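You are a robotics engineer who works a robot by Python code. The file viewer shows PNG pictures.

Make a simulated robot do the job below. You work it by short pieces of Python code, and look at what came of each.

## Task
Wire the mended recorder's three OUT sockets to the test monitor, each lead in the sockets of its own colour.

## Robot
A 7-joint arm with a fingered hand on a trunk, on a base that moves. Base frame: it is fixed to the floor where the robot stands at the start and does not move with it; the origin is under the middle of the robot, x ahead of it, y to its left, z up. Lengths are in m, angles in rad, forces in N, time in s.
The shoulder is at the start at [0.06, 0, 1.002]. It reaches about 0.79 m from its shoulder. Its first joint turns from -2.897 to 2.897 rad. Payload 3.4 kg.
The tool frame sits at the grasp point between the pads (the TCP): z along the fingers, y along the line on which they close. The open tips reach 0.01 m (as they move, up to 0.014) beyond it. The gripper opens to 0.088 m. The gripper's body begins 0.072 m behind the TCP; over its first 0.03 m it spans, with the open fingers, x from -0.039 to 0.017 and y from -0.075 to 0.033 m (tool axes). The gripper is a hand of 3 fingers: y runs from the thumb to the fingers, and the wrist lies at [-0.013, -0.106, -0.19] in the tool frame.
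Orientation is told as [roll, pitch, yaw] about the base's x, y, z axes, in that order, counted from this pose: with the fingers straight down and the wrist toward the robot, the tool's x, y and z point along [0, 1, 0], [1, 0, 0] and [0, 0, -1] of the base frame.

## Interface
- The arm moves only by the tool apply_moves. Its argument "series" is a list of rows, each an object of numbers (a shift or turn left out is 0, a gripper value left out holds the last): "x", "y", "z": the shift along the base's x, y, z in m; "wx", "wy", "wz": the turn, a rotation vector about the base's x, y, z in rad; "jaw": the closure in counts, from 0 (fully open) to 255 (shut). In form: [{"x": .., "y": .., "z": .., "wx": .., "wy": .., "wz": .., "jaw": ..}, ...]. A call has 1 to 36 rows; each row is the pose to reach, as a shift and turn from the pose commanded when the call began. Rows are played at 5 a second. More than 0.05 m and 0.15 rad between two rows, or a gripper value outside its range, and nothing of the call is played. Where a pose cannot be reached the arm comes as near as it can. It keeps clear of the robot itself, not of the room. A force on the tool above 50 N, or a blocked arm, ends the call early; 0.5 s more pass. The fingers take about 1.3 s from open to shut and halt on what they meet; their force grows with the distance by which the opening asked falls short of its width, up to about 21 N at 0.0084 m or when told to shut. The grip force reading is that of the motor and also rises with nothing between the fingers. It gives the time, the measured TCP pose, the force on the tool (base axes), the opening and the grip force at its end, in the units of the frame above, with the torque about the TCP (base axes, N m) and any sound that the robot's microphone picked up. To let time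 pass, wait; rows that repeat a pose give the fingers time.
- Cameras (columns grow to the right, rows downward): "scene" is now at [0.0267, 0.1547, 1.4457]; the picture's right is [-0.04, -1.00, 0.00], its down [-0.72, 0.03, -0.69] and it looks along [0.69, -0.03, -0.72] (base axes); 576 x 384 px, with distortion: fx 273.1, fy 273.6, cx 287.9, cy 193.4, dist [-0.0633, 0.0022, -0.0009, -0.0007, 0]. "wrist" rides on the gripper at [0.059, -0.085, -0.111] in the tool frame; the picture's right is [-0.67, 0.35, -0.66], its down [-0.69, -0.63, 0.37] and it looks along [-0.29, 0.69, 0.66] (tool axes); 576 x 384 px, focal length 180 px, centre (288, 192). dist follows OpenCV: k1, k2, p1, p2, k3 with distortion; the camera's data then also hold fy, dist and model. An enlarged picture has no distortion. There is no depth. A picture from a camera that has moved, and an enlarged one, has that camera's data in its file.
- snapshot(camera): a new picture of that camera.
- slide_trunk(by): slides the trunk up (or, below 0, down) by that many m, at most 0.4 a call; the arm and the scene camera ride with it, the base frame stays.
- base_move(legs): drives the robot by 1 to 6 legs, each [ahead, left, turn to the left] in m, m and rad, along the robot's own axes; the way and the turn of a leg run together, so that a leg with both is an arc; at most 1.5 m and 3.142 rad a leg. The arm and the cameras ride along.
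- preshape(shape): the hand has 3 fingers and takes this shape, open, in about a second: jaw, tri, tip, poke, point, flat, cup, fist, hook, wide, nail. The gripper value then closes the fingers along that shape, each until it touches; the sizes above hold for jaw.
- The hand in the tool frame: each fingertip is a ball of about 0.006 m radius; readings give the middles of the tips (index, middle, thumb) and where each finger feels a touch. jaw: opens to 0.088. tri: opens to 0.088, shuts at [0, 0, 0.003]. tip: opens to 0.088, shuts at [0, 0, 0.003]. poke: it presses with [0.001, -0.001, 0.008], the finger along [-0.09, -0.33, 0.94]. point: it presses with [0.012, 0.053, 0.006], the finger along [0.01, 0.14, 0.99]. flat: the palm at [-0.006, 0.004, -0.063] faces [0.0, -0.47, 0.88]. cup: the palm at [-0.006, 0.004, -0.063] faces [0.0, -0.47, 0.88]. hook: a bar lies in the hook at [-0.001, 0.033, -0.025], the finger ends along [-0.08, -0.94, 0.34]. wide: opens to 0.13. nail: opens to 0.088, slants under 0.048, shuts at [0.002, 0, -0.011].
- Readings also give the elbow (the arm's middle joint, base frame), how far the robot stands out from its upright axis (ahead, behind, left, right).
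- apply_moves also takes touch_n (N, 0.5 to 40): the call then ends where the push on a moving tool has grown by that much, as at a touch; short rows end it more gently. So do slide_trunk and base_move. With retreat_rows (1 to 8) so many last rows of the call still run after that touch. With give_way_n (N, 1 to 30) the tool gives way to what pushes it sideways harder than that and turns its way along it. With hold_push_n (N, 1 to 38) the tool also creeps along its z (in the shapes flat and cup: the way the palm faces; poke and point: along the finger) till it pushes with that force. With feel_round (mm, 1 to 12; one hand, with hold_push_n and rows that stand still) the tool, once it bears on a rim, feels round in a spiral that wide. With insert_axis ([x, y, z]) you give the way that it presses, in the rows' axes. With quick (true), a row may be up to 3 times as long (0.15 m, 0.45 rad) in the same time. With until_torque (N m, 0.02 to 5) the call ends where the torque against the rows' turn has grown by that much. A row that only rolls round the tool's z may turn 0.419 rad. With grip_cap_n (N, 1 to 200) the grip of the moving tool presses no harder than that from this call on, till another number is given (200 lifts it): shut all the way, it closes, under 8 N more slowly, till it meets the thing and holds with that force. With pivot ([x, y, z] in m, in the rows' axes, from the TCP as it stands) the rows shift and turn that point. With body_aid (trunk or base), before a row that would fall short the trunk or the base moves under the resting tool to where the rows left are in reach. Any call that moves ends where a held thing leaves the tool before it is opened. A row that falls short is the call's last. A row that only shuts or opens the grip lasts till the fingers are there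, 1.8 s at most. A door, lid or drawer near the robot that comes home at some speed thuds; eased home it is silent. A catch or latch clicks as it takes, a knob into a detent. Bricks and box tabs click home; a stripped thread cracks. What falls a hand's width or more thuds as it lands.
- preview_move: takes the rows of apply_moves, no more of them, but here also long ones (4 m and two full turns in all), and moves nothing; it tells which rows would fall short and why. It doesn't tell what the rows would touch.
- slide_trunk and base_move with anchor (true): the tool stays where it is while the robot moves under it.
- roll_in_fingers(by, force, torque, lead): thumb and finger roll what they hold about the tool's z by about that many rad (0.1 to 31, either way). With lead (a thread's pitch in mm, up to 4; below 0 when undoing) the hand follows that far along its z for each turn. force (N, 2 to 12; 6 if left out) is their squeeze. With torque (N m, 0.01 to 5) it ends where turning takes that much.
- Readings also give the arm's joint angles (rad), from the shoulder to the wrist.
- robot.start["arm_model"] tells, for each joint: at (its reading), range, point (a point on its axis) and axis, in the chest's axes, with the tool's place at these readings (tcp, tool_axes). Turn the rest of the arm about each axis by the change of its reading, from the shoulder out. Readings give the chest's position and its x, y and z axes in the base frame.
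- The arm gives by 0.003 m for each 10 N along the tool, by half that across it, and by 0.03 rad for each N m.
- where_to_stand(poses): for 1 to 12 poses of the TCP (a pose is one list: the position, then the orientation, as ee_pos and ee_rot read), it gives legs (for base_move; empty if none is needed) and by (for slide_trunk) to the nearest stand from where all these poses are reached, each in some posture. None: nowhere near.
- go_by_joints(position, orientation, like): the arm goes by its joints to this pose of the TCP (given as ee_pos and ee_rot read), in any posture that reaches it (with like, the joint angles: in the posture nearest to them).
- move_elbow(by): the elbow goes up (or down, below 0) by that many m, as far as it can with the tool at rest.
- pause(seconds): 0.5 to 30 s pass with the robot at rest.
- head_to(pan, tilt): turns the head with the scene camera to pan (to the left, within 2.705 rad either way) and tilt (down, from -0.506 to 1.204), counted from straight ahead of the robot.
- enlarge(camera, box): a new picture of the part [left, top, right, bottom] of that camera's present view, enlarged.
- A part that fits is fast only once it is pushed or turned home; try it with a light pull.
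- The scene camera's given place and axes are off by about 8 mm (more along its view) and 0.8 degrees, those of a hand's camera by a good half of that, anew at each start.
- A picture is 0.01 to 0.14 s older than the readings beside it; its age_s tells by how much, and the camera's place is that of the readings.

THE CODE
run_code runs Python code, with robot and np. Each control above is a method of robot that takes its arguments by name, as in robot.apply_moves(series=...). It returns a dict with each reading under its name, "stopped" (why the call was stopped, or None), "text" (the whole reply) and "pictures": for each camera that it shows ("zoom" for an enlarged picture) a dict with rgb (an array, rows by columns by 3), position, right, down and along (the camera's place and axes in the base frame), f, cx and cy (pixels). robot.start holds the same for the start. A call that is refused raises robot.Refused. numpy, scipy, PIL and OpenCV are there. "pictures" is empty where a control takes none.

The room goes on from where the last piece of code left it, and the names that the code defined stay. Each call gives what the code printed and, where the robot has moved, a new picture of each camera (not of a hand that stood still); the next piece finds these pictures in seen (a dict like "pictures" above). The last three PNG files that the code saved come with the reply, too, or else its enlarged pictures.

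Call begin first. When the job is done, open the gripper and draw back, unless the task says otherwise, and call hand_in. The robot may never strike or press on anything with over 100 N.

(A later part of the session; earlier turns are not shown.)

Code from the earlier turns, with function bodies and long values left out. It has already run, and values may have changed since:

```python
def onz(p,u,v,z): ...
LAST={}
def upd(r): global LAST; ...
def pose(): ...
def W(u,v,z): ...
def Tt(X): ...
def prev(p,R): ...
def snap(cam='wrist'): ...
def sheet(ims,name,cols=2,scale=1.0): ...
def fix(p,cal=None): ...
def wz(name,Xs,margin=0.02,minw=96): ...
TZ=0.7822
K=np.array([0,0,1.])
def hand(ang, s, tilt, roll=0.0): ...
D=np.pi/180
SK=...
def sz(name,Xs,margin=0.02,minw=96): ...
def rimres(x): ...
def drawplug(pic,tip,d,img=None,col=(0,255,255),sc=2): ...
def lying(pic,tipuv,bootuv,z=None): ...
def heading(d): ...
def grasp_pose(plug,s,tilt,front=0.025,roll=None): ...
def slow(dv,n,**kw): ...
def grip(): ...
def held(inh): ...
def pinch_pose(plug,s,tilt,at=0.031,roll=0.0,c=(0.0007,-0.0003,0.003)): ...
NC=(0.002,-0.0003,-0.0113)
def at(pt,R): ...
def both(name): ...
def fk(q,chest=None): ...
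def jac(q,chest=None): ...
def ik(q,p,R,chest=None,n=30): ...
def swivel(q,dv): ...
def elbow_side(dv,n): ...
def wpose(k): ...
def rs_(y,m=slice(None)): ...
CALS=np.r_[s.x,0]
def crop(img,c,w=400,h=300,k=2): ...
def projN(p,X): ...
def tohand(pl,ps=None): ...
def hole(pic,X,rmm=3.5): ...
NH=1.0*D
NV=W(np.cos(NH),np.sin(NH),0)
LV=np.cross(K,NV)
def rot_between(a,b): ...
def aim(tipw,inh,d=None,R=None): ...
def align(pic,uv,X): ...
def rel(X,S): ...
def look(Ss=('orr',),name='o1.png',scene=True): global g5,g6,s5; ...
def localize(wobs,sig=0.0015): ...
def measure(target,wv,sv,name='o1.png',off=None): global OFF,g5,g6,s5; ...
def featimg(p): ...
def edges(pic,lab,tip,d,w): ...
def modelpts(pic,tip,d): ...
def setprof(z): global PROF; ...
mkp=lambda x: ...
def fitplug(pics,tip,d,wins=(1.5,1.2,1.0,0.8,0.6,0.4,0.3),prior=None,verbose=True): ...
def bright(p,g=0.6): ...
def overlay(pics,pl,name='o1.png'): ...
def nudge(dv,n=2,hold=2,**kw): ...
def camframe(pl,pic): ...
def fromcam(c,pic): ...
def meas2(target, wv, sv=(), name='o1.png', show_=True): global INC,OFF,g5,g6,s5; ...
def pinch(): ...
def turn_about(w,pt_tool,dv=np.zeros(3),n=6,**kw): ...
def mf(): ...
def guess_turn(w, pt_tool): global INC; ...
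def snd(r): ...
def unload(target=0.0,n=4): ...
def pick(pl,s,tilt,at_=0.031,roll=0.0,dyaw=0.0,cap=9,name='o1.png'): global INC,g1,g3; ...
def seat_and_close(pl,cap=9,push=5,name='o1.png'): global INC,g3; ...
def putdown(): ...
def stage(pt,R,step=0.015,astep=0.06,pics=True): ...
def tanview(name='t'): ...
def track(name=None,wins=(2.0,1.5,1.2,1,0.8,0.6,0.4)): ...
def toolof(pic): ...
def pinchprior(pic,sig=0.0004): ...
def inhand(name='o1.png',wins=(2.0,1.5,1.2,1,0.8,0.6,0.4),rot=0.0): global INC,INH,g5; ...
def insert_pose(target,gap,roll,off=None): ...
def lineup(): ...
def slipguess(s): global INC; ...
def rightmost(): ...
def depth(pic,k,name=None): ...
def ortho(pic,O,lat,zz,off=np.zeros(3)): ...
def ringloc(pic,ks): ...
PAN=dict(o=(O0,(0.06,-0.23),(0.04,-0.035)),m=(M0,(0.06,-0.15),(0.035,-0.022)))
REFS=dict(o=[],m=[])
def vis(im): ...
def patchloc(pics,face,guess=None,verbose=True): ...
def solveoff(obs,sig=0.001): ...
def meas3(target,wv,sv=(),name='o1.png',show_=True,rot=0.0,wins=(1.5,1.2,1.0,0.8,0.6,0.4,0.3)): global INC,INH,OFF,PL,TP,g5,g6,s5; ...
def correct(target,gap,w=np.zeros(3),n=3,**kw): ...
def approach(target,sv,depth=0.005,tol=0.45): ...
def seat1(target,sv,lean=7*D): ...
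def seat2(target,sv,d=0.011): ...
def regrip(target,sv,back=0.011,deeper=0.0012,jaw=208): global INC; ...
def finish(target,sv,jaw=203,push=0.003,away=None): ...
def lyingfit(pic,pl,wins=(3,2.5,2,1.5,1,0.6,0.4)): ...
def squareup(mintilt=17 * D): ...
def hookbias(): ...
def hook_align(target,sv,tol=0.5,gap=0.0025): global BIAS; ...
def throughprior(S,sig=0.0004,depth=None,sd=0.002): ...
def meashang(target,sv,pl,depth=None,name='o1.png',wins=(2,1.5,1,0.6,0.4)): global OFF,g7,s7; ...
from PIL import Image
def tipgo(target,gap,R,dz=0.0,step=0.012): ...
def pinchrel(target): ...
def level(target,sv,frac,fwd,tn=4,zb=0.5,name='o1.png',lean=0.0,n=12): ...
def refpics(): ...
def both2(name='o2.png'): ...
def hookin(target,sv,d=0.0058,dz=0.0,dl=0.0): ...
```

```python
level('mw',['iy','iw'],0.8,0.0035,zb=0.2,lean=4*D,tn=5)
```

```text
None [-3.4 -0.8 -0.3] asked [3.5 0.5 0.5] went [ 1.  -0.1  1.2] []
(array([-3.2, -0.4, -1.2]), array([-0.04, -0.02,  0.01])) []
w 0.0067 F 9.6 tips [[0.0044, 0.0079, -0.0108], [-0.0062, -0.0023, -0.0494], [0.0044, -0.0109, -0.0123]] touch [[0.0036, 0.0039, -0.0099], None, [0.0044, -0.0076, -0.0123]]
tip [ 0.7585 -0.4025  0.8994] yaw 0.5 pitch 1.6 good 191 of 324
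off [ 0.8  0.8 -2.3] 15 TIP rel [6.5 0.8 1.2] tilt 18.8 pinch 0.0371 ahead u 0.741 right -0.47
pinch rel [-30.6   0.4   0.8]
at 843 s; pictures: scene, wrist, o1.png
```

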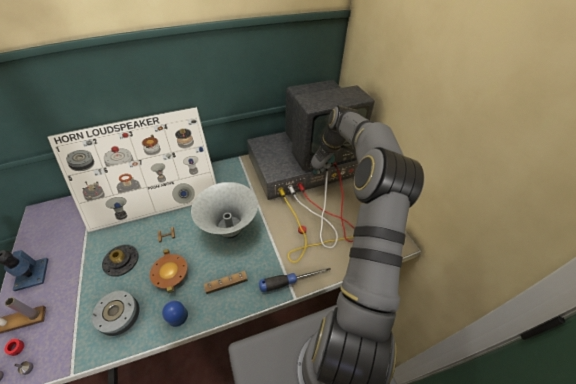

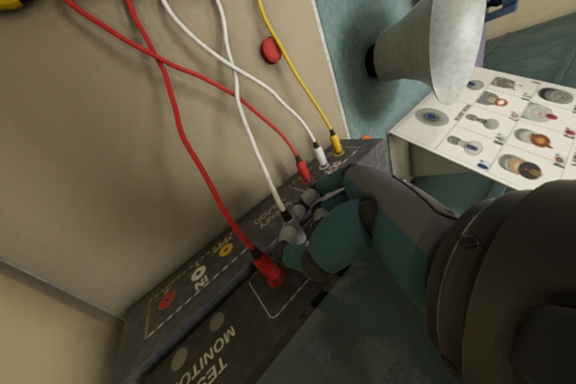

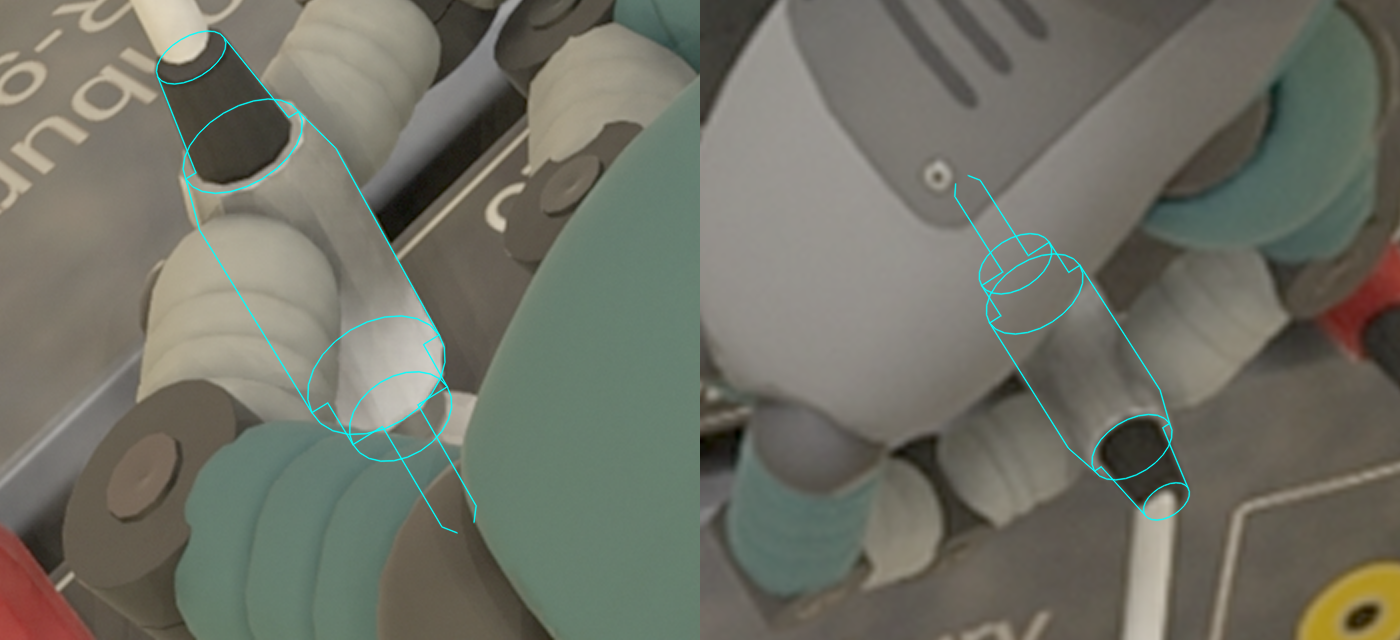

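```python
r=turn_about(-pose()[1][:,1]*2*D,pinch(),dv=-K*0.0007,n=4);print(mf())
r=upd(robot.apply_moves(series=[dict(jaw=255)]*4,grip_cap_n=18));print(mf());grip()
meas3('mw',None,['iy','iw'],rot=2*D,show_=False);print(pinchrel('mw'))
s=seat2('mw',['iy','iw'],d=0.0105);print(pinchrel('mw'))
```

```text
(array([-1.1,  0. , -0.3]), array([-0.01,  0.03, -0.02]))
(array([-2. , -0.4, -0.9]), array([-0.  ,  0.02, -0.01]))
w 0.0062 F 18.0 tips [[0.0028, 0.0086, -0.0109], [-0.0062, -0.0023, -0.0494], [0.003, -0.0104, -0.0127]] touch [[0.0006, 0.0042, -0.0085], None, [0.0028, -0.006, -0.0121]]
tip [ 0.758  -0.4029  0.9001] yaw 0.2 pitch 3.0 good 170 of 324
off [-0.1  0.2 -1.3] 15 TIP rel [6.9 1.  0.9] tilt 19.7 pinch 0.0368 ahead u 0.737 right -0.47
[-29.8   1.2  -0.7]
False [-9.9452 -1.2097 -1.4   ] ['heard: snap']
(array([-10.4,  -1. ,  -0.9]), array([ 0.03, -0.04,  0.02])) []
w 0.0062 F 18.3 tips [[0.0028, 0.0086, -0.0109], [-0.0062, -0.0023, -0.0494], [0.0036, -0.0101, -0.0115]] touch [[0.0024, 0.0034, -0.0097], None, [0.004, -0.0051, -0.0115]]
tip [ 0.7653 -0.4034  0.9009] yaw 0.0 pitch 2.1 good 178 of 324
off [ 0.1 -0.  -0.6] 13 TIP rel [14.   0.6  1. ] tilt 20.6 pinch 0.0348 ahead u 0.746 right -0.47
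[-20.8   0.5  -0.8]
at 849 s; pictures: scene, wrist, o2.png
```

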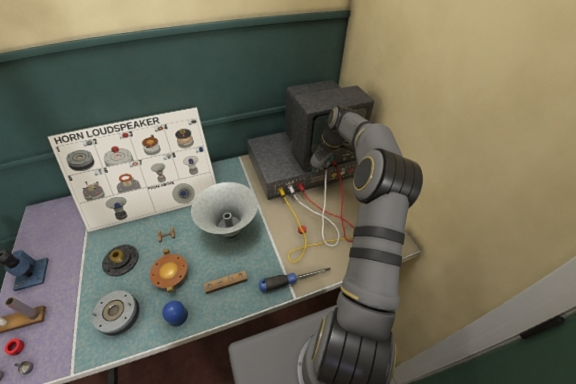

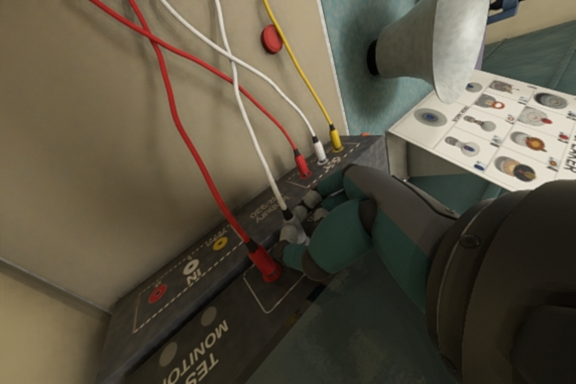

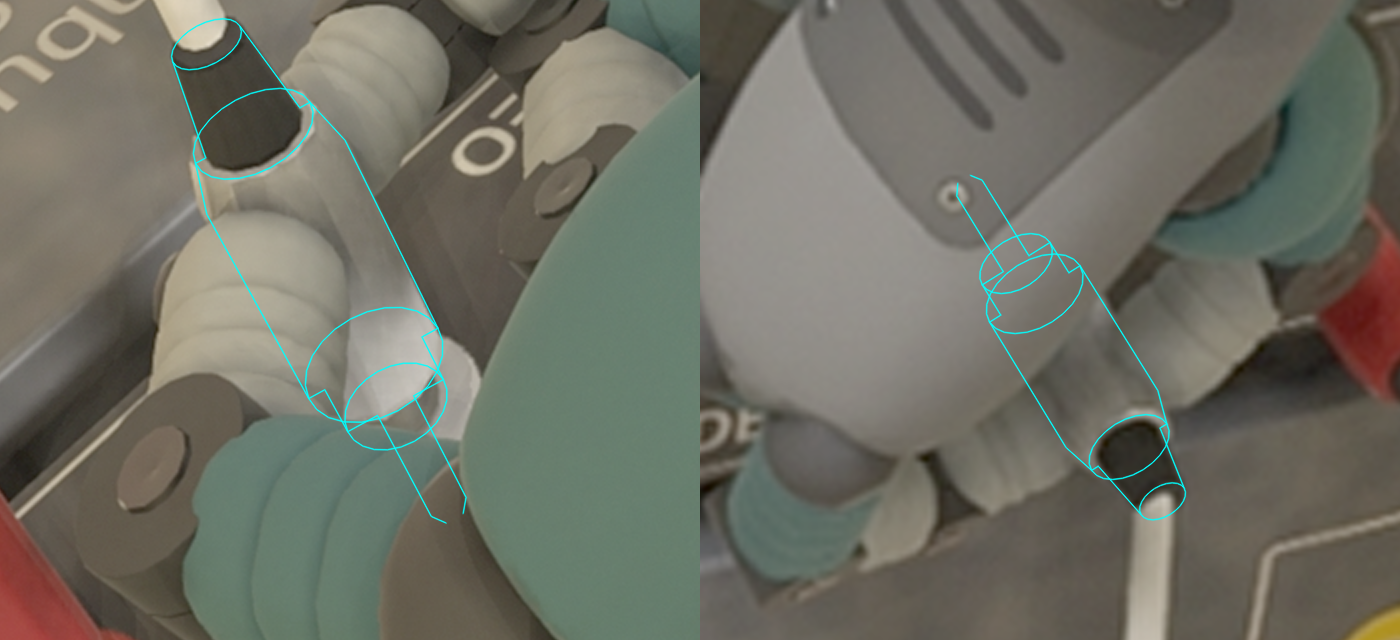

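```python
r=finish('mw',['iy','iw'],push=0.0015)
PC=np.array(NC)
r=slow(-NV*0.03+K*0.005,5,touch_n=3);print(r['stopped'])
r=upd(robot.apply_moves(series=[dict(jaw=193)]*3))
stage(W(0.63,-0.40,0.94),hand(-25*D,-1,18*D,-18*D),pics=False);print(rightmost())
stage(W(0.58,-0.44,0.90),hand(-75*D,-1,8*D,-3*D),pics=False);print(rightmost())
w=fix(snap());Image.fromarray(bright(w,0.8)['rgb']).resize((1152,768),Image.LANCZOS).save('o1.png')
t=tanview();sheet([bright(t,0.8)],'o2.png',cols=1)
```

```text
(array([-13.1,  -0.2,  -2. ]), array([ 0.02, -0.09,  0.03])) []
tip [ 0.7653 -0.4035  0.9009] yaw 0.5 pitch 1.2 good 161 of 324
off [-0.1 -0.  -0.6] 13 TIP rel [14.2  0.5  0.9] tilt 21.1 pinch 0.034 ahead u 0.746 right -0.47
force (array([-0.9, -1. ,  0.4]), array([ 0.01, -0.04, -0.05]))
force (array([ 1.8, -0.4, -0.5]), array([-0.02,  0.02, -0.02]))
force (array([ 1.6, -1.6,  0.1]), array([ 0.02,  0.05, -0.02]))
w 0.0178 F 0.0 tips [[0.0023, 0.0143, -0.01], [-0.007, -0.0025, -0.04], [0.001, -0.015, -0.0122]] touch None
(array([ 0.2, -0.2,  0.4]), array([ 0.01, -0.01, -0.04]))
None (array([-0.2, -0. , -0.4]), array([0.  , 0.  , 0.01]))
None
[ 0.6328 -0.4057  0.9301] [0.951, 0.501, 0.473, 1.649, 0.213, 0.824, -1.963] elbow [ 0.312  -0.3068  1.2632] F 0.0 w 0.021 [ 0.1 -0.3 -0.2]
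-0.484
[ 0.5811 -0.4427  0.8887] [1.133, 0.436, 0.422, 1.936, 0.634, 0.466, -1.616] elbow [ 0.2804 -0.314   1.2731] F 0.1 w 0.021 [-0.6 -0.4 -0.3]
-0.506
at 876 s; pictures: scene, wrist, o1.png, o2.png
```

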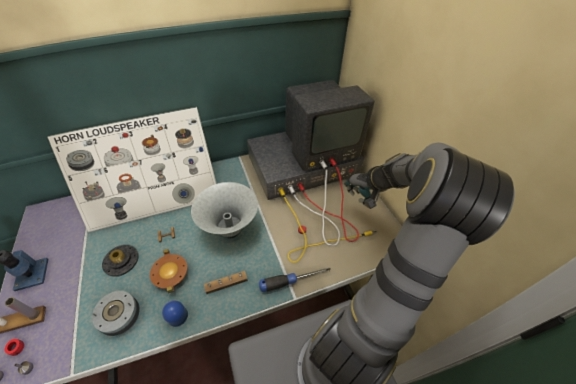

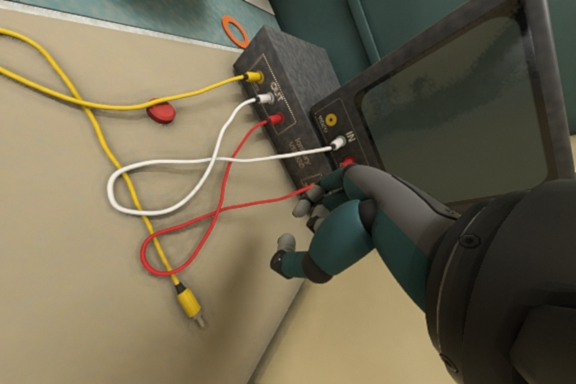

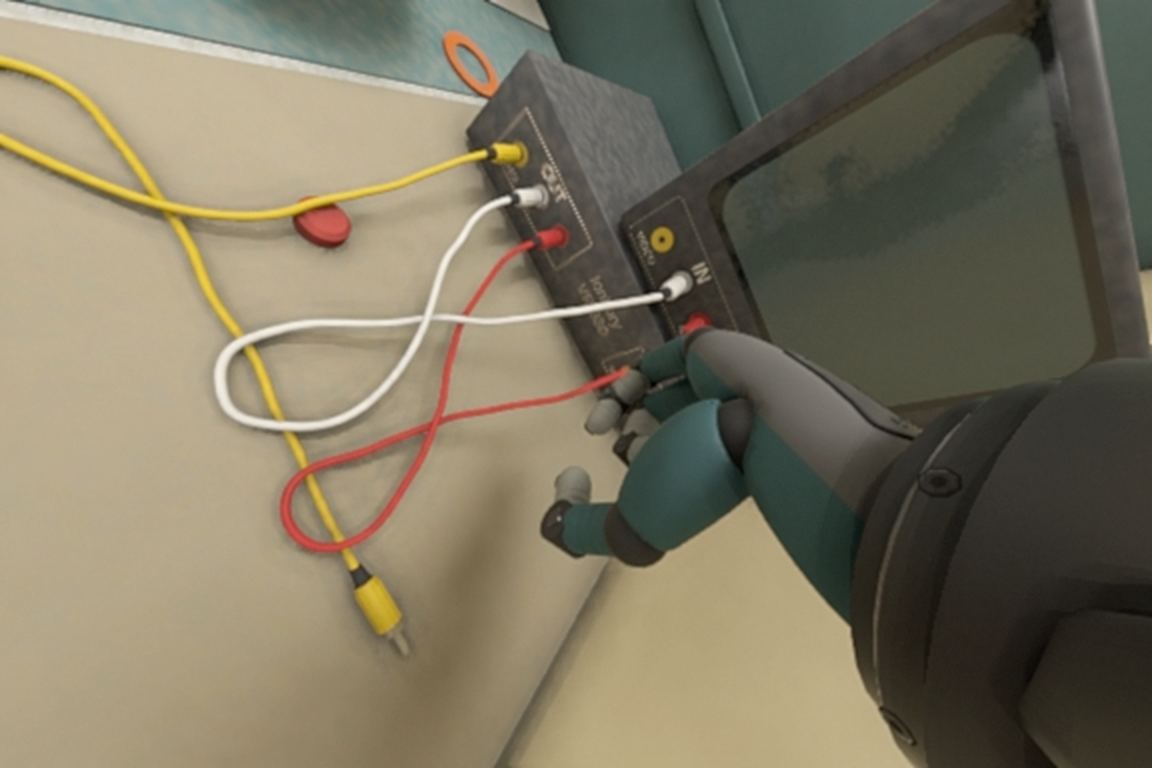

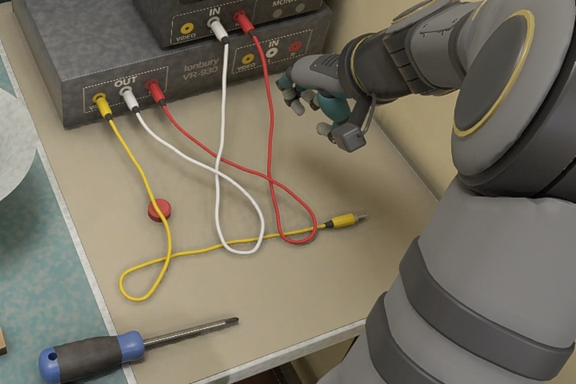

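```python
print('cap',Tt(onz(w,322/2,218/2,TZ+0.008)))
ply=lying(w,(407/2,654/2),(356/2,568/2))
g=wz('g',[ply[0],ply[0]-ply[1]*0.055],0.012);ply=lyingfit(g,ply);overlay([g],ply,'o1.png')
r=upd(robot.base_move(legs=[[-0.06,0,0]],anchor=True));print(r['stopped'],Tt(np.r_[r['robot x, y, heading'][:2],0]),r['robot x, y, heading'][2],rightmost())
hy=heading(ply[1]);m=ply[0]-ply[1]*0.0365;m[2]=TZ+0.0075;print(Tt(m),np.degrees(hy))
Rg=hand(hy,-1,1*D,0);print(prev(at(m,Rg),Rg))
stage(m+K*0.045,Rg,pics=False);print(rightmost())
g=wz('g',[ply[0],ply[0]-ply[1]*0.055],0.012);ply=lyingfit(g,ply);overlay([g],ply,'o2.png')
```

```text
cap [ 0.5941 -0.2787  0.7902]
tip [ 0.5129 -0.4983  0.7882] len 0.0516 heading -94.0
tip [ 0.5128 -0.4978  0.7886] yaw -93.5 pitch -0.0 good 233 of 244
None [ 0.0871 -0.1954  0.    ] 0.361 -0.51
[ 0.5151 -0.4614  0.7897] -93.4782091299399
every row is in reach
fingertips at the last pose, as now bent (base frame): [[0.661, -0.248, 0.789], [0.644, -0.262, 0.819], [0.628, -0.258, 0.791]]
[ 0.5146 -0.4654  0.8245] [1.288, 0.654, 0.536, 1.948, 0.78, 0.211, -1.597] elbow [ 0.2156 -0.3638  1.2383] F 0.1 w 0.021 [-0.3 -0.5 -0.6]
-0.513
tip [ 0.5137 -0.4991  0.7886] yaw -93.9 pitch -0.0 good 196 of 244
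at 880 s; pictures: scene, wrist, o1.png, o2.png
```

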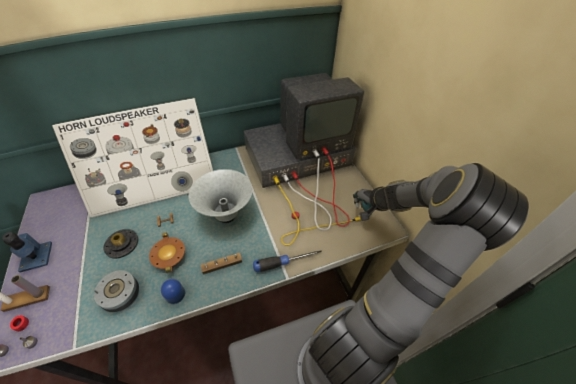

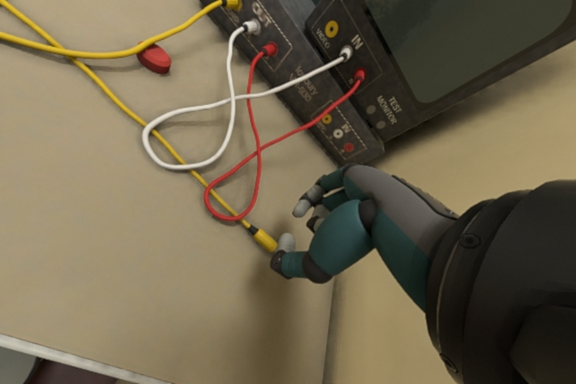

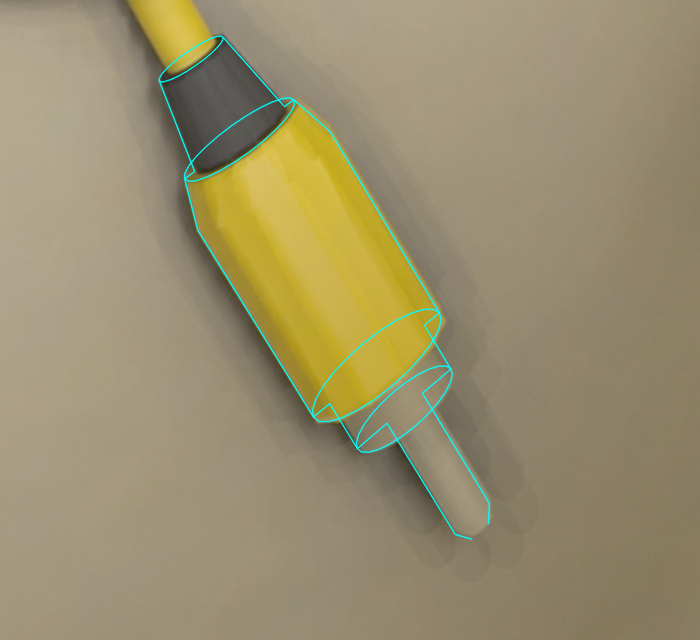

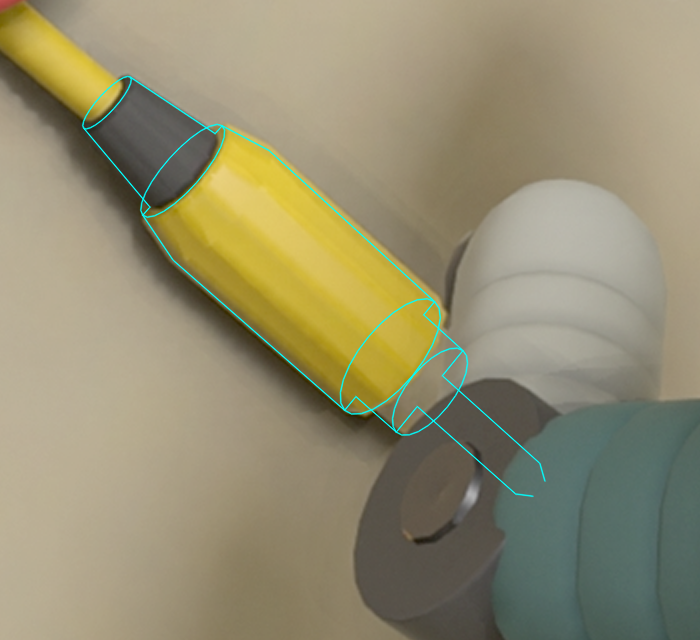

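```python
pl=pick(ply,-1,1*D,at_=0.0362)
print(rightmost(),LAST['joint angles'])
```

```text
tip [ 0.513  -0.4985  0.7886] yaw -94.0 pitch -0.0 good 174 of 244
stands out [0.479, 0.269, 0.273, 0.318]
touch at [-0.0005 -0.0004 -0.0009] [[0.0052, 0.0142, -0.0047], None, None] True stands out [0.477, 0.269, 0.273, 0.321]
[-0.0001 -0.0006 -0.0011] [0.6, 1.7, 2.8]
w 0.0209 F 0.0 tips [[0.0019, 0.0158, -0.0107], [-0.007, -0.0025, -0.04], [0.0018, -0.0168, -0.0118]] touch [[0.0051, 0.0128, -0.0033], None, None]
[-0.0004 -0.0002 -0.0012] [1.5, 0.1, 2.3]
w 0.0076 F 4.9 tips [[0.0034, 0.0077, -0.0117], [-0.0067, -0.0028, -0.0474], [0.0018, -0.0115, -0.0118]] touch [[0.0032, 0.0062, -0.0085], None, [0.0023, -0.0066, -0.0119]]
tip [ 0.5126 -0.4967  0.7884] yaw -91.1 pitch -1.8 good 101 of 164
w 0.0068 F 4.9 tips [[0.0033, 0.0084, -0.01], [-0.0061, -0.0034, -0.0479], [0.0018, -0.0115, -0.0118]] touch [[0.0032, 0.004, -0.0113], None, [0.0016, -0.0061, -0.0125]]
w 0.0059 F 8.6 tips [[0.0031, 0.0067, -0.0108], [-0.0074, -0.0024, -0.0495], [0.0018, -0.0113, -0.0118]] touch [[0.0035, 0.0038, -0.0118], None, [0.002, -0.0066, -0.0123]]
tip [ 0.5113 -0.4984  0.8018] yaw -93.3 pitch 0.7 good 103 of 165
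in hand (array([-0.0328, -0.0009, -0.0112]), array([-0.9999,  0.0114,  0.0024])) tilt 0.1 pinch at 0.0353 off axis [-0.    -0.001 -0.   ]
-0.516 [1.349, 0.791, 0.6, 1.929, 0.756, 0.115, -1.66]
at 891 s; pictures: scene, wrist, o1.png
```

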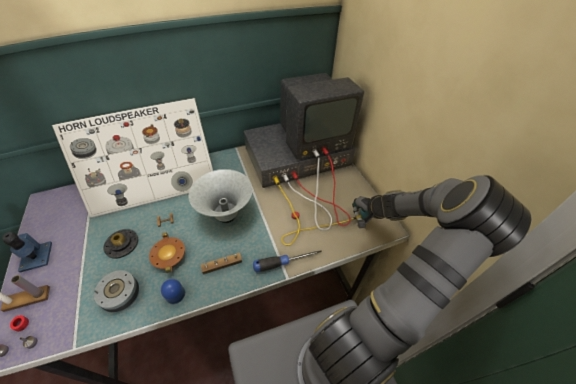

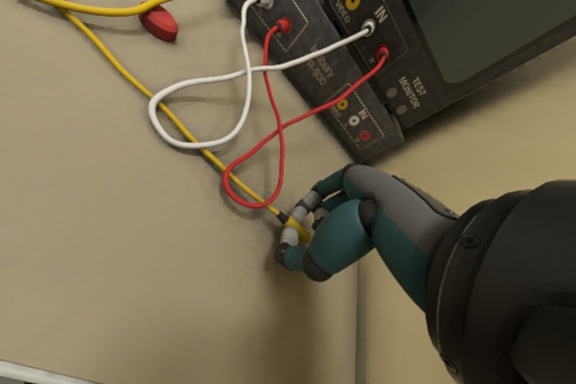

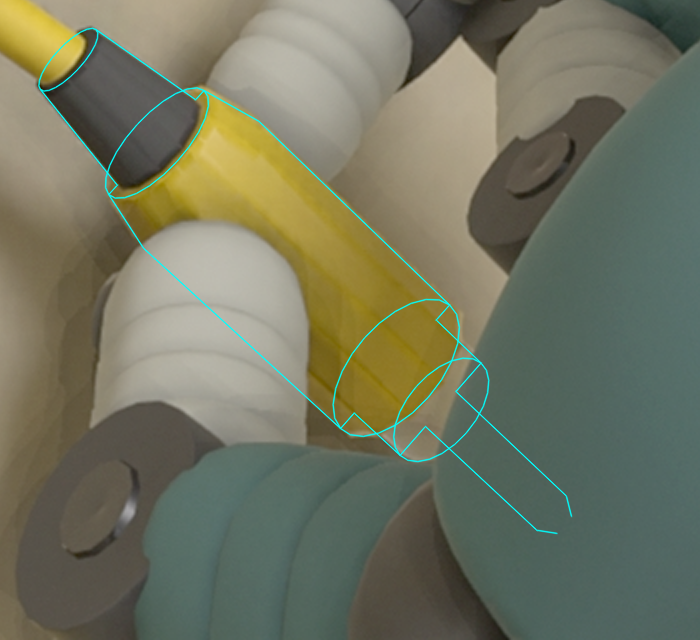

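```python
PC=pinch()
stage(W(0.46,-0.458,0.803),hand(-97*D,-1,1*D,0),pics=False,step=0.006);print(rightmost())
stage(W(0.44,-0.455,0.825),hand(-97*D,-1,1*D,0),pics=False,step=0.006);print(rightmost());grip()
t=tanview();sheet([bright(t,0.8)],'o2.png',cols=1)
```

```text
[ 0.4651 -0.4616  0.7919] [1.621, 0.771, 0.764, 2.112, 0.724, 0.026, -1.728] elbow [ 0.1642 -0.394   1.2181] F 8.9 w 0.0059 [ 0.3 -0.1 -0.3]
-0.511
[ 0.4407 -0.4564  0.8116] [1.745, 0.67, 0.833, 2.206, 0.724, 0.066, -1.719] elbow [ 0.143  -0.3747  1.2388] F 8.6 w 0.0059 [-0.1 -0.2 -0.6]
-0.506
w 0.0059 F 8.6 tips [[0.0031, 0.0067, -0.0108], [-0.0074, -0.0024, -0.0495], [0.0018, -0.0113, -0.0118]] touch [[0.003, 0.0043, -0.0118], None, [0.0014, -0.0069, -0.0117]]
at 895 s; pictures: scene, wrist, o2.png
```

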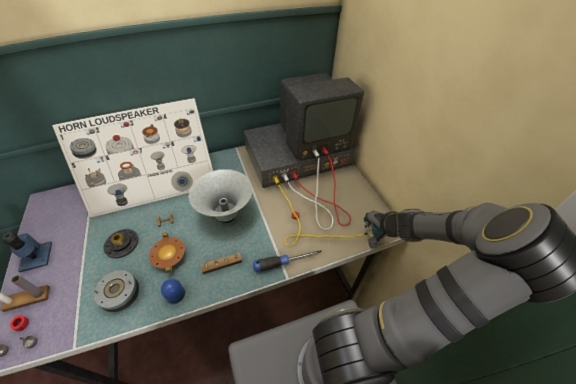

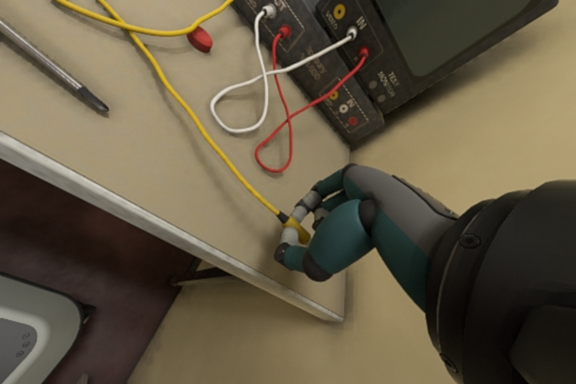

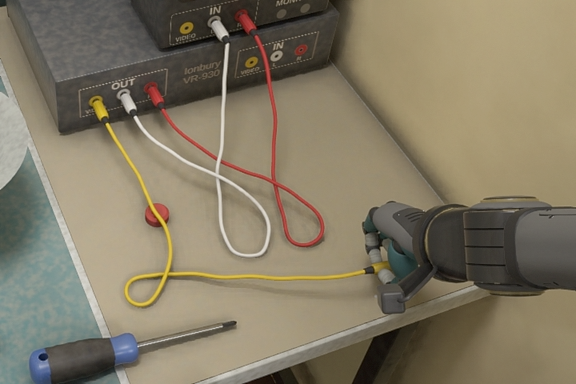

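```python
stage(W(0.47,-0.42,0.875),hand(-80*D,-1,3*D,0),pics=False,step=0.008);print(rightmost())
stage(W(0.54,-0.38,0.905),hand(-48*D,-1,8*D,-10*D),pics=False,step=0.008);print(rightmost())
stage(W(0.60,-0.365,0.91),hand(-18*D,-1,14*D,-22*D),pics=False,step=0.008);print(rightmost());grip()
r=upd(robot.base_move(legs=[[0.058,0,0]],anchor=True));print(r['stopped'],Tt(np.r_[r['robot x, y, heading'][:2],0]),r['robot x, y, heading'][2],rightmost(),r['joint angles']);grip()
inhand()
t=tanview();sheet([bright(t,0.8)],'o2.png',cols=1)
```

```text
[ 0.472  -0.4238  0.866 ] [1.59, 0.464, 0.796, 2.15, 0.625, 0.353, -1.656] elbow [ 0.1761 -0.3304  1.2724] F 9.2 w 0.0048 [ 1.2 -0.5  0.4]
-0.491
[ 0.5435 -0.3821  0.8925] [1.138, 0.52, 0.637, 1.827, 0.208, 0.658, -1.538] elbow [ 0.2324 -0.3238  1.2604] F 9.0 w 0.0049 [-0.  -0.4 -0.5]
-0.48
[ 0.6035 -0.3699  0.8992] [0.89, 0.679, 0.614, 1.525, -0.098, 0.866, -1.74] elbow [ 0.2818 -0.3249  1.2348] F 8.3 w 0.0049 [ 0.1 -0.8  0.1]
-0.471
w 0.0049 F 8.3 tips [[0.005, 0.0074, -0.0094], [-0.0074, -0.0024, -0.0495], [0.0033, -0.0121, -0.012]] touch [[0.0048, 0.0039, -0.01], None, [0.0041, -0.0081, -0.0108]]
None [ 0.1479 -0.1939  0.    ] 0.355 -0.47 [1.068, 0.506, 0.679, 1.803, -0.007, 0.778, -1.848]
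w 0.005 F 8.8 tips [[0.003, 0.0072, -0.0096], [-0.0074, -0.0024, -0.0495], [0.0049, -0.0118, -0.0116]] touch [[0.0027, 0.004, -0.0102], None, [0.0038, -0.0074, -0.0109]]
tip [ 0.6288 -0.3755  0.9201] yaw -19.3 pitch 18.8 good 94 of 165
in hand (array([-0.0319, -0.0062, -0.0122]), array([-0.9885, -0.1412, -0.0537])) tilt -3.1 pinch at 0.0361 off axis [ 0.0002 -0.0012 -0.0003]
at 905 s; pictures: scene, wrist, o1.png, o2.png
```

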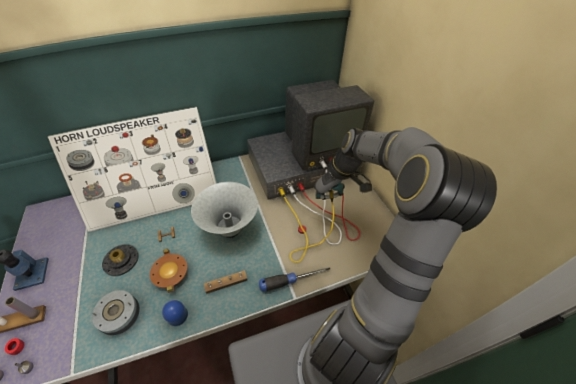

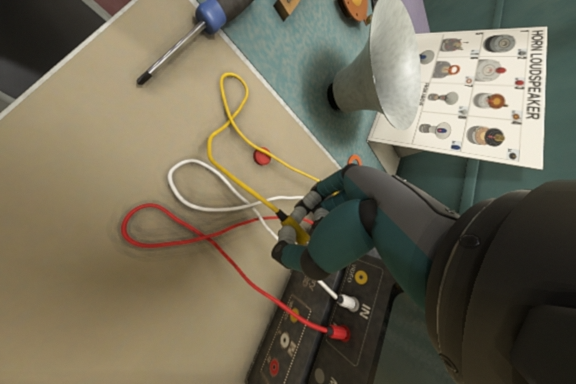

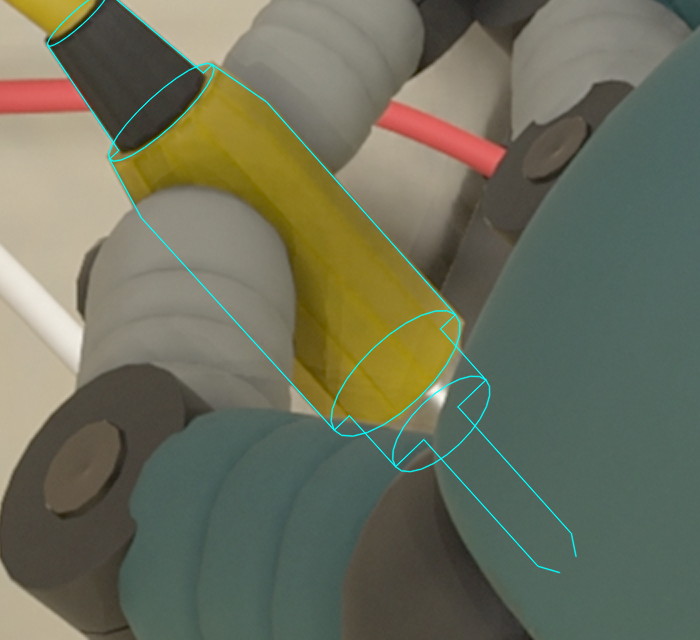

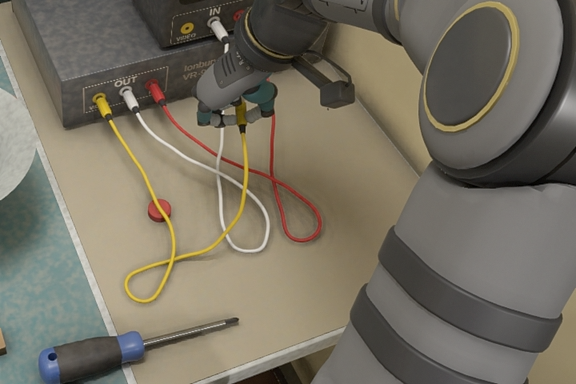

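```python
OFF=np.array(K*-0.001)
Rg=hand(NH,-1,15*D,-30*D)
tipgo('my',0.06,Rg,dz=0.012,step=0.008);grip()
inhand(None)
tipgo('my',0.018,Rg,dz=0.004,step=0.005);grip();print(mf())
meas3('my',None,['iy','iw'],name='o1.png');print(LAST['joint angles'],Tt(LAST['elbow']))
s=fix(sz('s',[SK['my']+LV*0.03,SK['mr']-NV*0.05,SK['iw']],0.02),CALS);g=wz('g',[SK['mr'],SK['mw']-NV*0.07,PL[0]-PL[1]*0.05],0.015);sheet([bright(s,0.8),bright(g,0.7)],'o2.png')
```

```text
w 0.0049 F 9.0 tips [[0.003, 0.0072, -0.0096], [-0.0074, -0.0024, -0.0495], [0.0039, -0.0113, -0.0113]] touch [[0.0033, 0.0042, -0.01], None, [0.0033, -0.0065, -0.0108]]
tip [ 0.6905 -0.3696  0.9087] yaw 4.0 pitch 18.0 good 99 of 165
in hand (array([-0.0326, -0.0047, -0.0114]), array([-0.9934, -0.1087, -0.0359])) tilt -2.1 pinch at 0.0361 off axis [ 0.0002 -0.0013 -0.0003]
w 0.0057 F 9.4 tips [[0.0041, 0.0079, -0.0109], [-0.0074, -0.0024, -0.0495], [0.0028, -0.0109, -0.0115]] touch [[0.0038, 0.0044, -0.0108], None, [0.0034, -0.0076, -0.0112]]
(array([-0.8,  0.1,  0. ]), array([0.02, 0.02, 0.01]))
tip [ 0.7303 -0.3676  0.9003] yaw 9.8 pitch 10.1 good 181 of 324
off [ 0.  0. -1.] 2 TIP rel [-20.2   3.    0.8] tilt 2.0 pinch 0.0347 ahead u 0.724 right -0.47
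[0.759, 0.843, 0.593, 1.293, -0.274, 0.965, -1.962] [ 0.3748 -0.3235  1.2003]
at 909 s; pictures: scene, wrist, o1.png, o2.png
```

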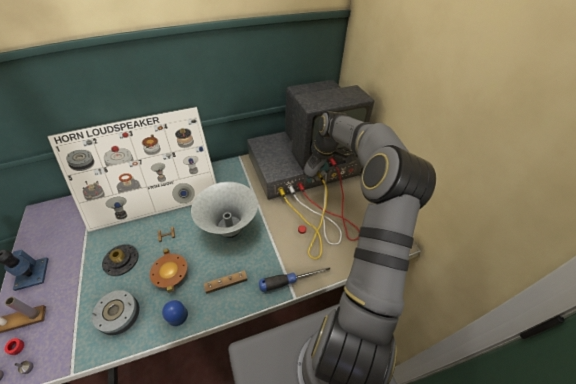

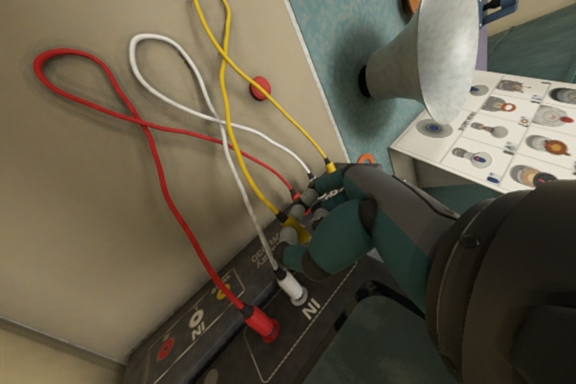

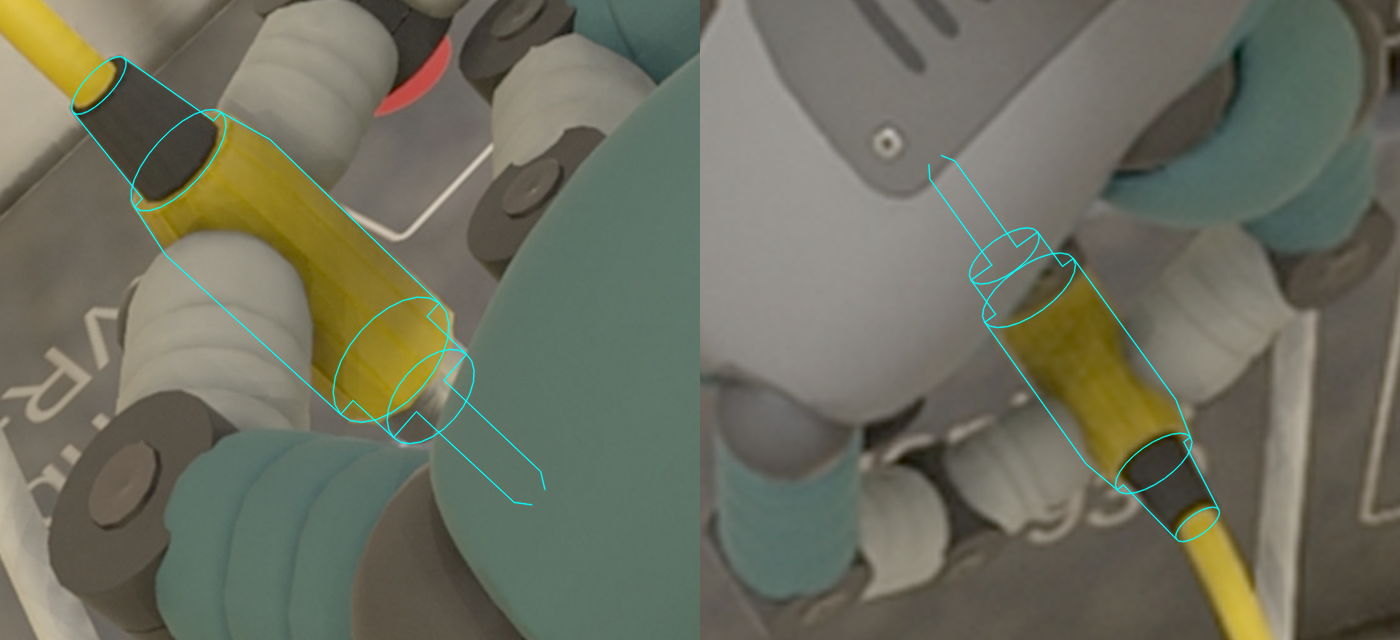

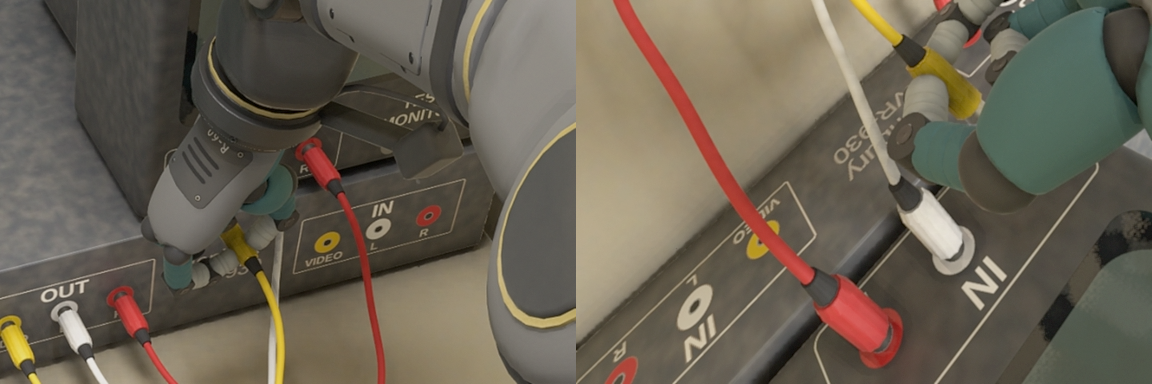

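```python
O,lat,zz=PAN['m']
ga=wz('ga',[SK['mw']+K*0.028+LV*0.02,SK['mw']+K*0.01-LV*0.02],0.008)
gb=wz('gb',[SK['mr']+K*0.028-LV*0.025,SK['mr']-K*0.02-LV*0.025,SK['mr']-LV*0.045],0.008)
outs=[]
for pics in ([ga],[gb],[ga,gb]):
    obs=patchloc(pics,'m',OFF);print(len(obs),[tuple(int(x) for x in rel(o[2],SK['mw'])[1:].round()) for o in obs])
    if len(obs)>=2: o,e=solveoff(obs);print(rel(o,0*o),e)
def vis(a):
    m=np.nanmean(a);sd=np.nanstd(a);return np.dstack([np.clip(128+50*(np.nan_to_num(a,nan=m)-m)/sd,0,255).astype(np.uint8)]*3)
sheet([vis(REFS['m'][0]),vis(ortho(ga,O,lat,zz,OFF)),vis(ortho(gb,O,lat,zz,OFF))],'o1.png',cols=1)
gc=wz('gc',[SK['iy'],SK['ir']],0.014)
for k in ('iy','iw','ir'):
    Y,c,uv=hole(gc,SK[k]);print(k,c,rel(Y,SK[k]))
```

```text
13 [(6, 26), (0, 26), (10, 20), (6, 20), (0, 20), (-4, 20), (6, 16), (0, 16), (-4, 16), (6, 10), (0, 10), (-4, 10), (-10, 10)]
[-0.2  0.7 -1.6] 0.04490482668881142
2 [(-24, 10), (-44, 10)]
[-0.   0.5 -2. ] 0.11791060477421836
15 [(6, 26), (0, 26), (10, 20), (6, 20), (0, 20), (-4, 20), (6, 16), (0, 16), (-4, 16), (6, 10), (0, 10), (-4, 10), (-10, 10), (-24, 10), (-44, 10)]
[-0.4  0.7 -1.5] 0.043680401796989156
iy 0.71 [-0.  -0.  -1.3]
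iw 0.89 [ 0.   0.5 -1.4]
ir 0.91 [ 0.   0.9 -1.1]
at 909 s; pictures: o1.png
```

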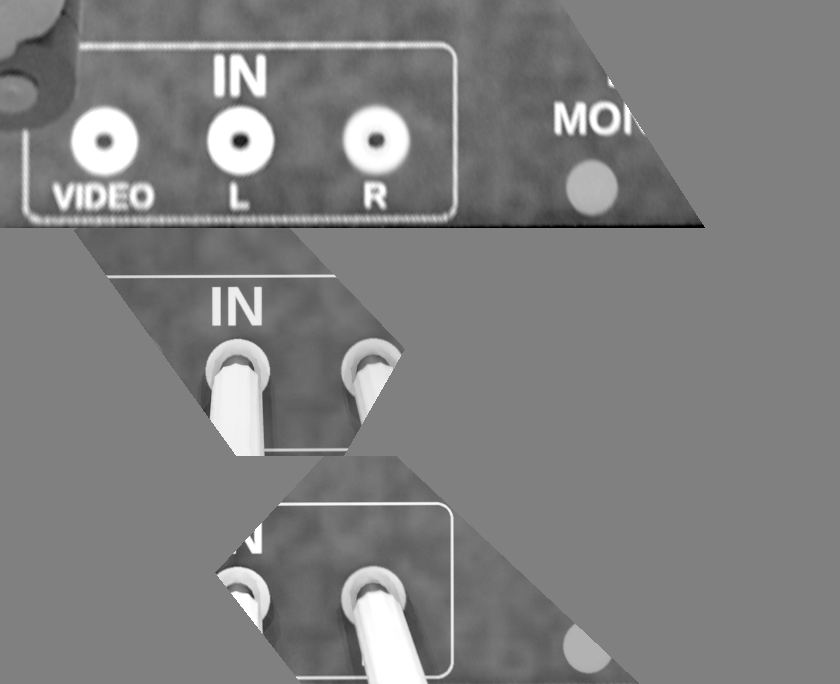

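```python
def refpics():
    return [wz('ga',[SK['mw']+K*0.028+LV*0.02,SK['mw']+K*0.01-LV*0.02],0.008),wz('gb',[SK['mr']+K*0.028-LV*0.025,SK['mr']-K*0.02-LV*0.025,SK['mr']+K*0.02+LV*0.01],0.008)]
meas3('my',None,['iy','iw'],show_=False)
BIAS=hookbias()+K*0.001
r=correct('my',0.008,touch_n=2,n=6);print(r['stopped'],mf());grip()
meas3('my',None,['iy','iw'],show_=False)
def hookbias(): 
    e=PL[1]-NV*(PL[1]@NV);return K*0.0008+e*0.0016
hook_align('my',['iy','iw']);grip();print(mf())
```

```text
tip [ 0.7309 -0.3674  0.9001] yaw 9.8 pitch 11.1 good 191 of 324
off [-0.3  0.7 -1.6] 19 TIP rel [-19.4   2.5   1.2] tilt 1.2 pinch 0.0352 ahead u 0.724 right -0.47
None (array([-0.1,  0.1, -0.6]), array([-0.01,  0.03,  0.  ]))
w 0.0057 F 9.0 tips [[0.0041, 0.0079, -0.0109], [-0.0074, -0.0024, -0.0495], [0.0028, -0.0109, -0.0115]] touch [[0.0041, 0.0042, -0.011], None, [0.0034, -0.007, -0.0108]]
tip [ 0.7432 -0.3709  0.9013] yaw 9.8 pitch 11.7 good 189 of 324
off [-0.5  0.4 -1. ] 16 TIP rel [-6.9 -1.   1.8] tilt 0.7 pinch 0.0353 ahead u 0.737 right -0.47
tip [ 0.7481 -0.3695  0.9002] yaw 9.7 pitch 11.7 good 191 of 324
off [-0.3 -0.2 -1.3] 16 TIP rel [-2.2  0.9  1.1] tilt 0.7 pinch 0.0352 ahead u 0.741 right -0.47
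tip [ 0.7469 -0.3695  0.9002] yaw 9.8 pitch 11.9 good 191 of 324
off [-0.8  0.6 -1.3] 14 TIP rel [-2.9  0.2  1. ] tilt 0.5 pinch 0.0353 ahead u 0.741 right -0.47
error [-2.9 -0.1 -0.1]
w 0.0057 F 8.4 tips [[0.0041, 0.0079, -0.0109], [-0.0074, -0.0024, -0.0495], [0.0028, -0.0109, -0.0115]] touch [[0.0036, 0.0041, -0.0115], None, [0.0034, -0.007, -0.0106]]
(array([-0.4,  0.3, -0.4]), array([-0.02,  0.03,  0.02]))
at 913 s; pictures: scene, wrist, o1.png
```

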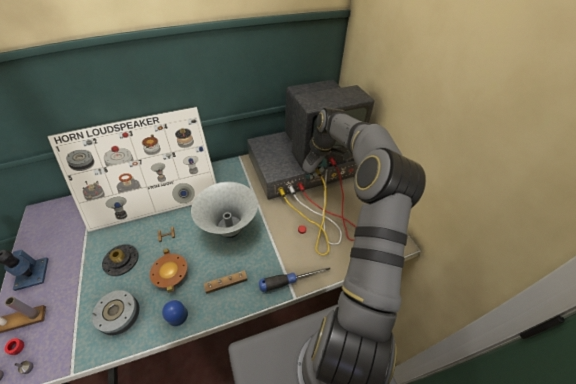

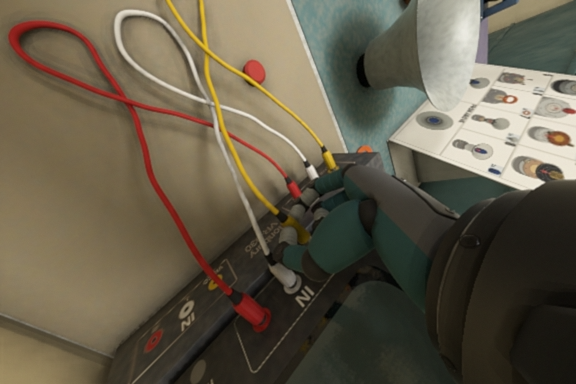

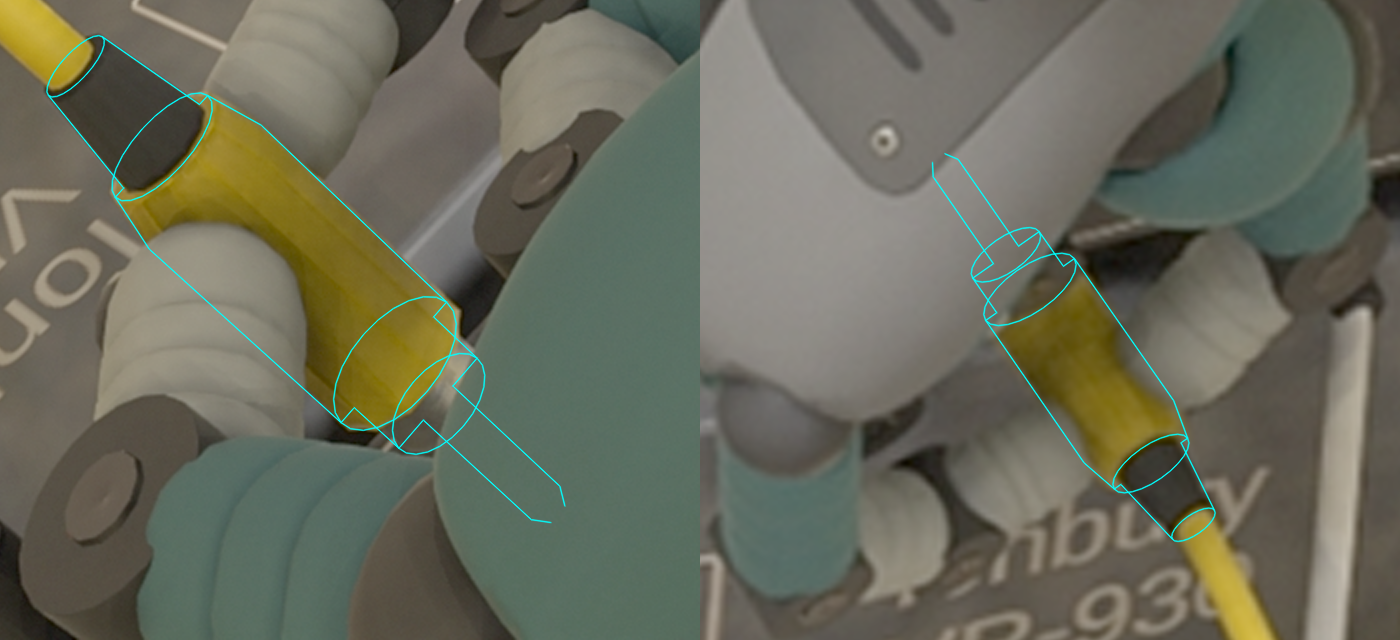

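```python
hookin('my',['iy','iw'],d=0.0062,dz=-0.0002)
```

```text
stopped in row 12: the force on the tool changed by as much as was asked; the commanded pose now lies on the row's line, as far along as the tool got [-1.4276 -0.1093 -0.7   ] [4.7 0.5 0. ]
(array([-2.2, -0.4, -0.8]), array([-0.02, -0.06, -0.01]))
w 0.0057 F 8.8 tips [[0.0037, 0.0068, -0.0112], [-0.0074, -0.0024, -0.0495], [0.0042, -0.0106, -0.0115]] touch [[0.003, 0.0036, -0.0104], None, [0.0039, -0.0073, -0.011]]
tip [ 0.7506 -0.3729  0.9047] yaw 4.3 pitch 18.9 good 191 of 324
off [-0.1  1.  -1.4] 14 TIP rel [ 0.  -3.6  5.6] tilt -2.7 pinch 0.0356 ahead u 0.744 right -0.47
pinch rel [-33.7  -5.9  -5.8]
at 917 s; pictures: scene, wrist, o1.png
```

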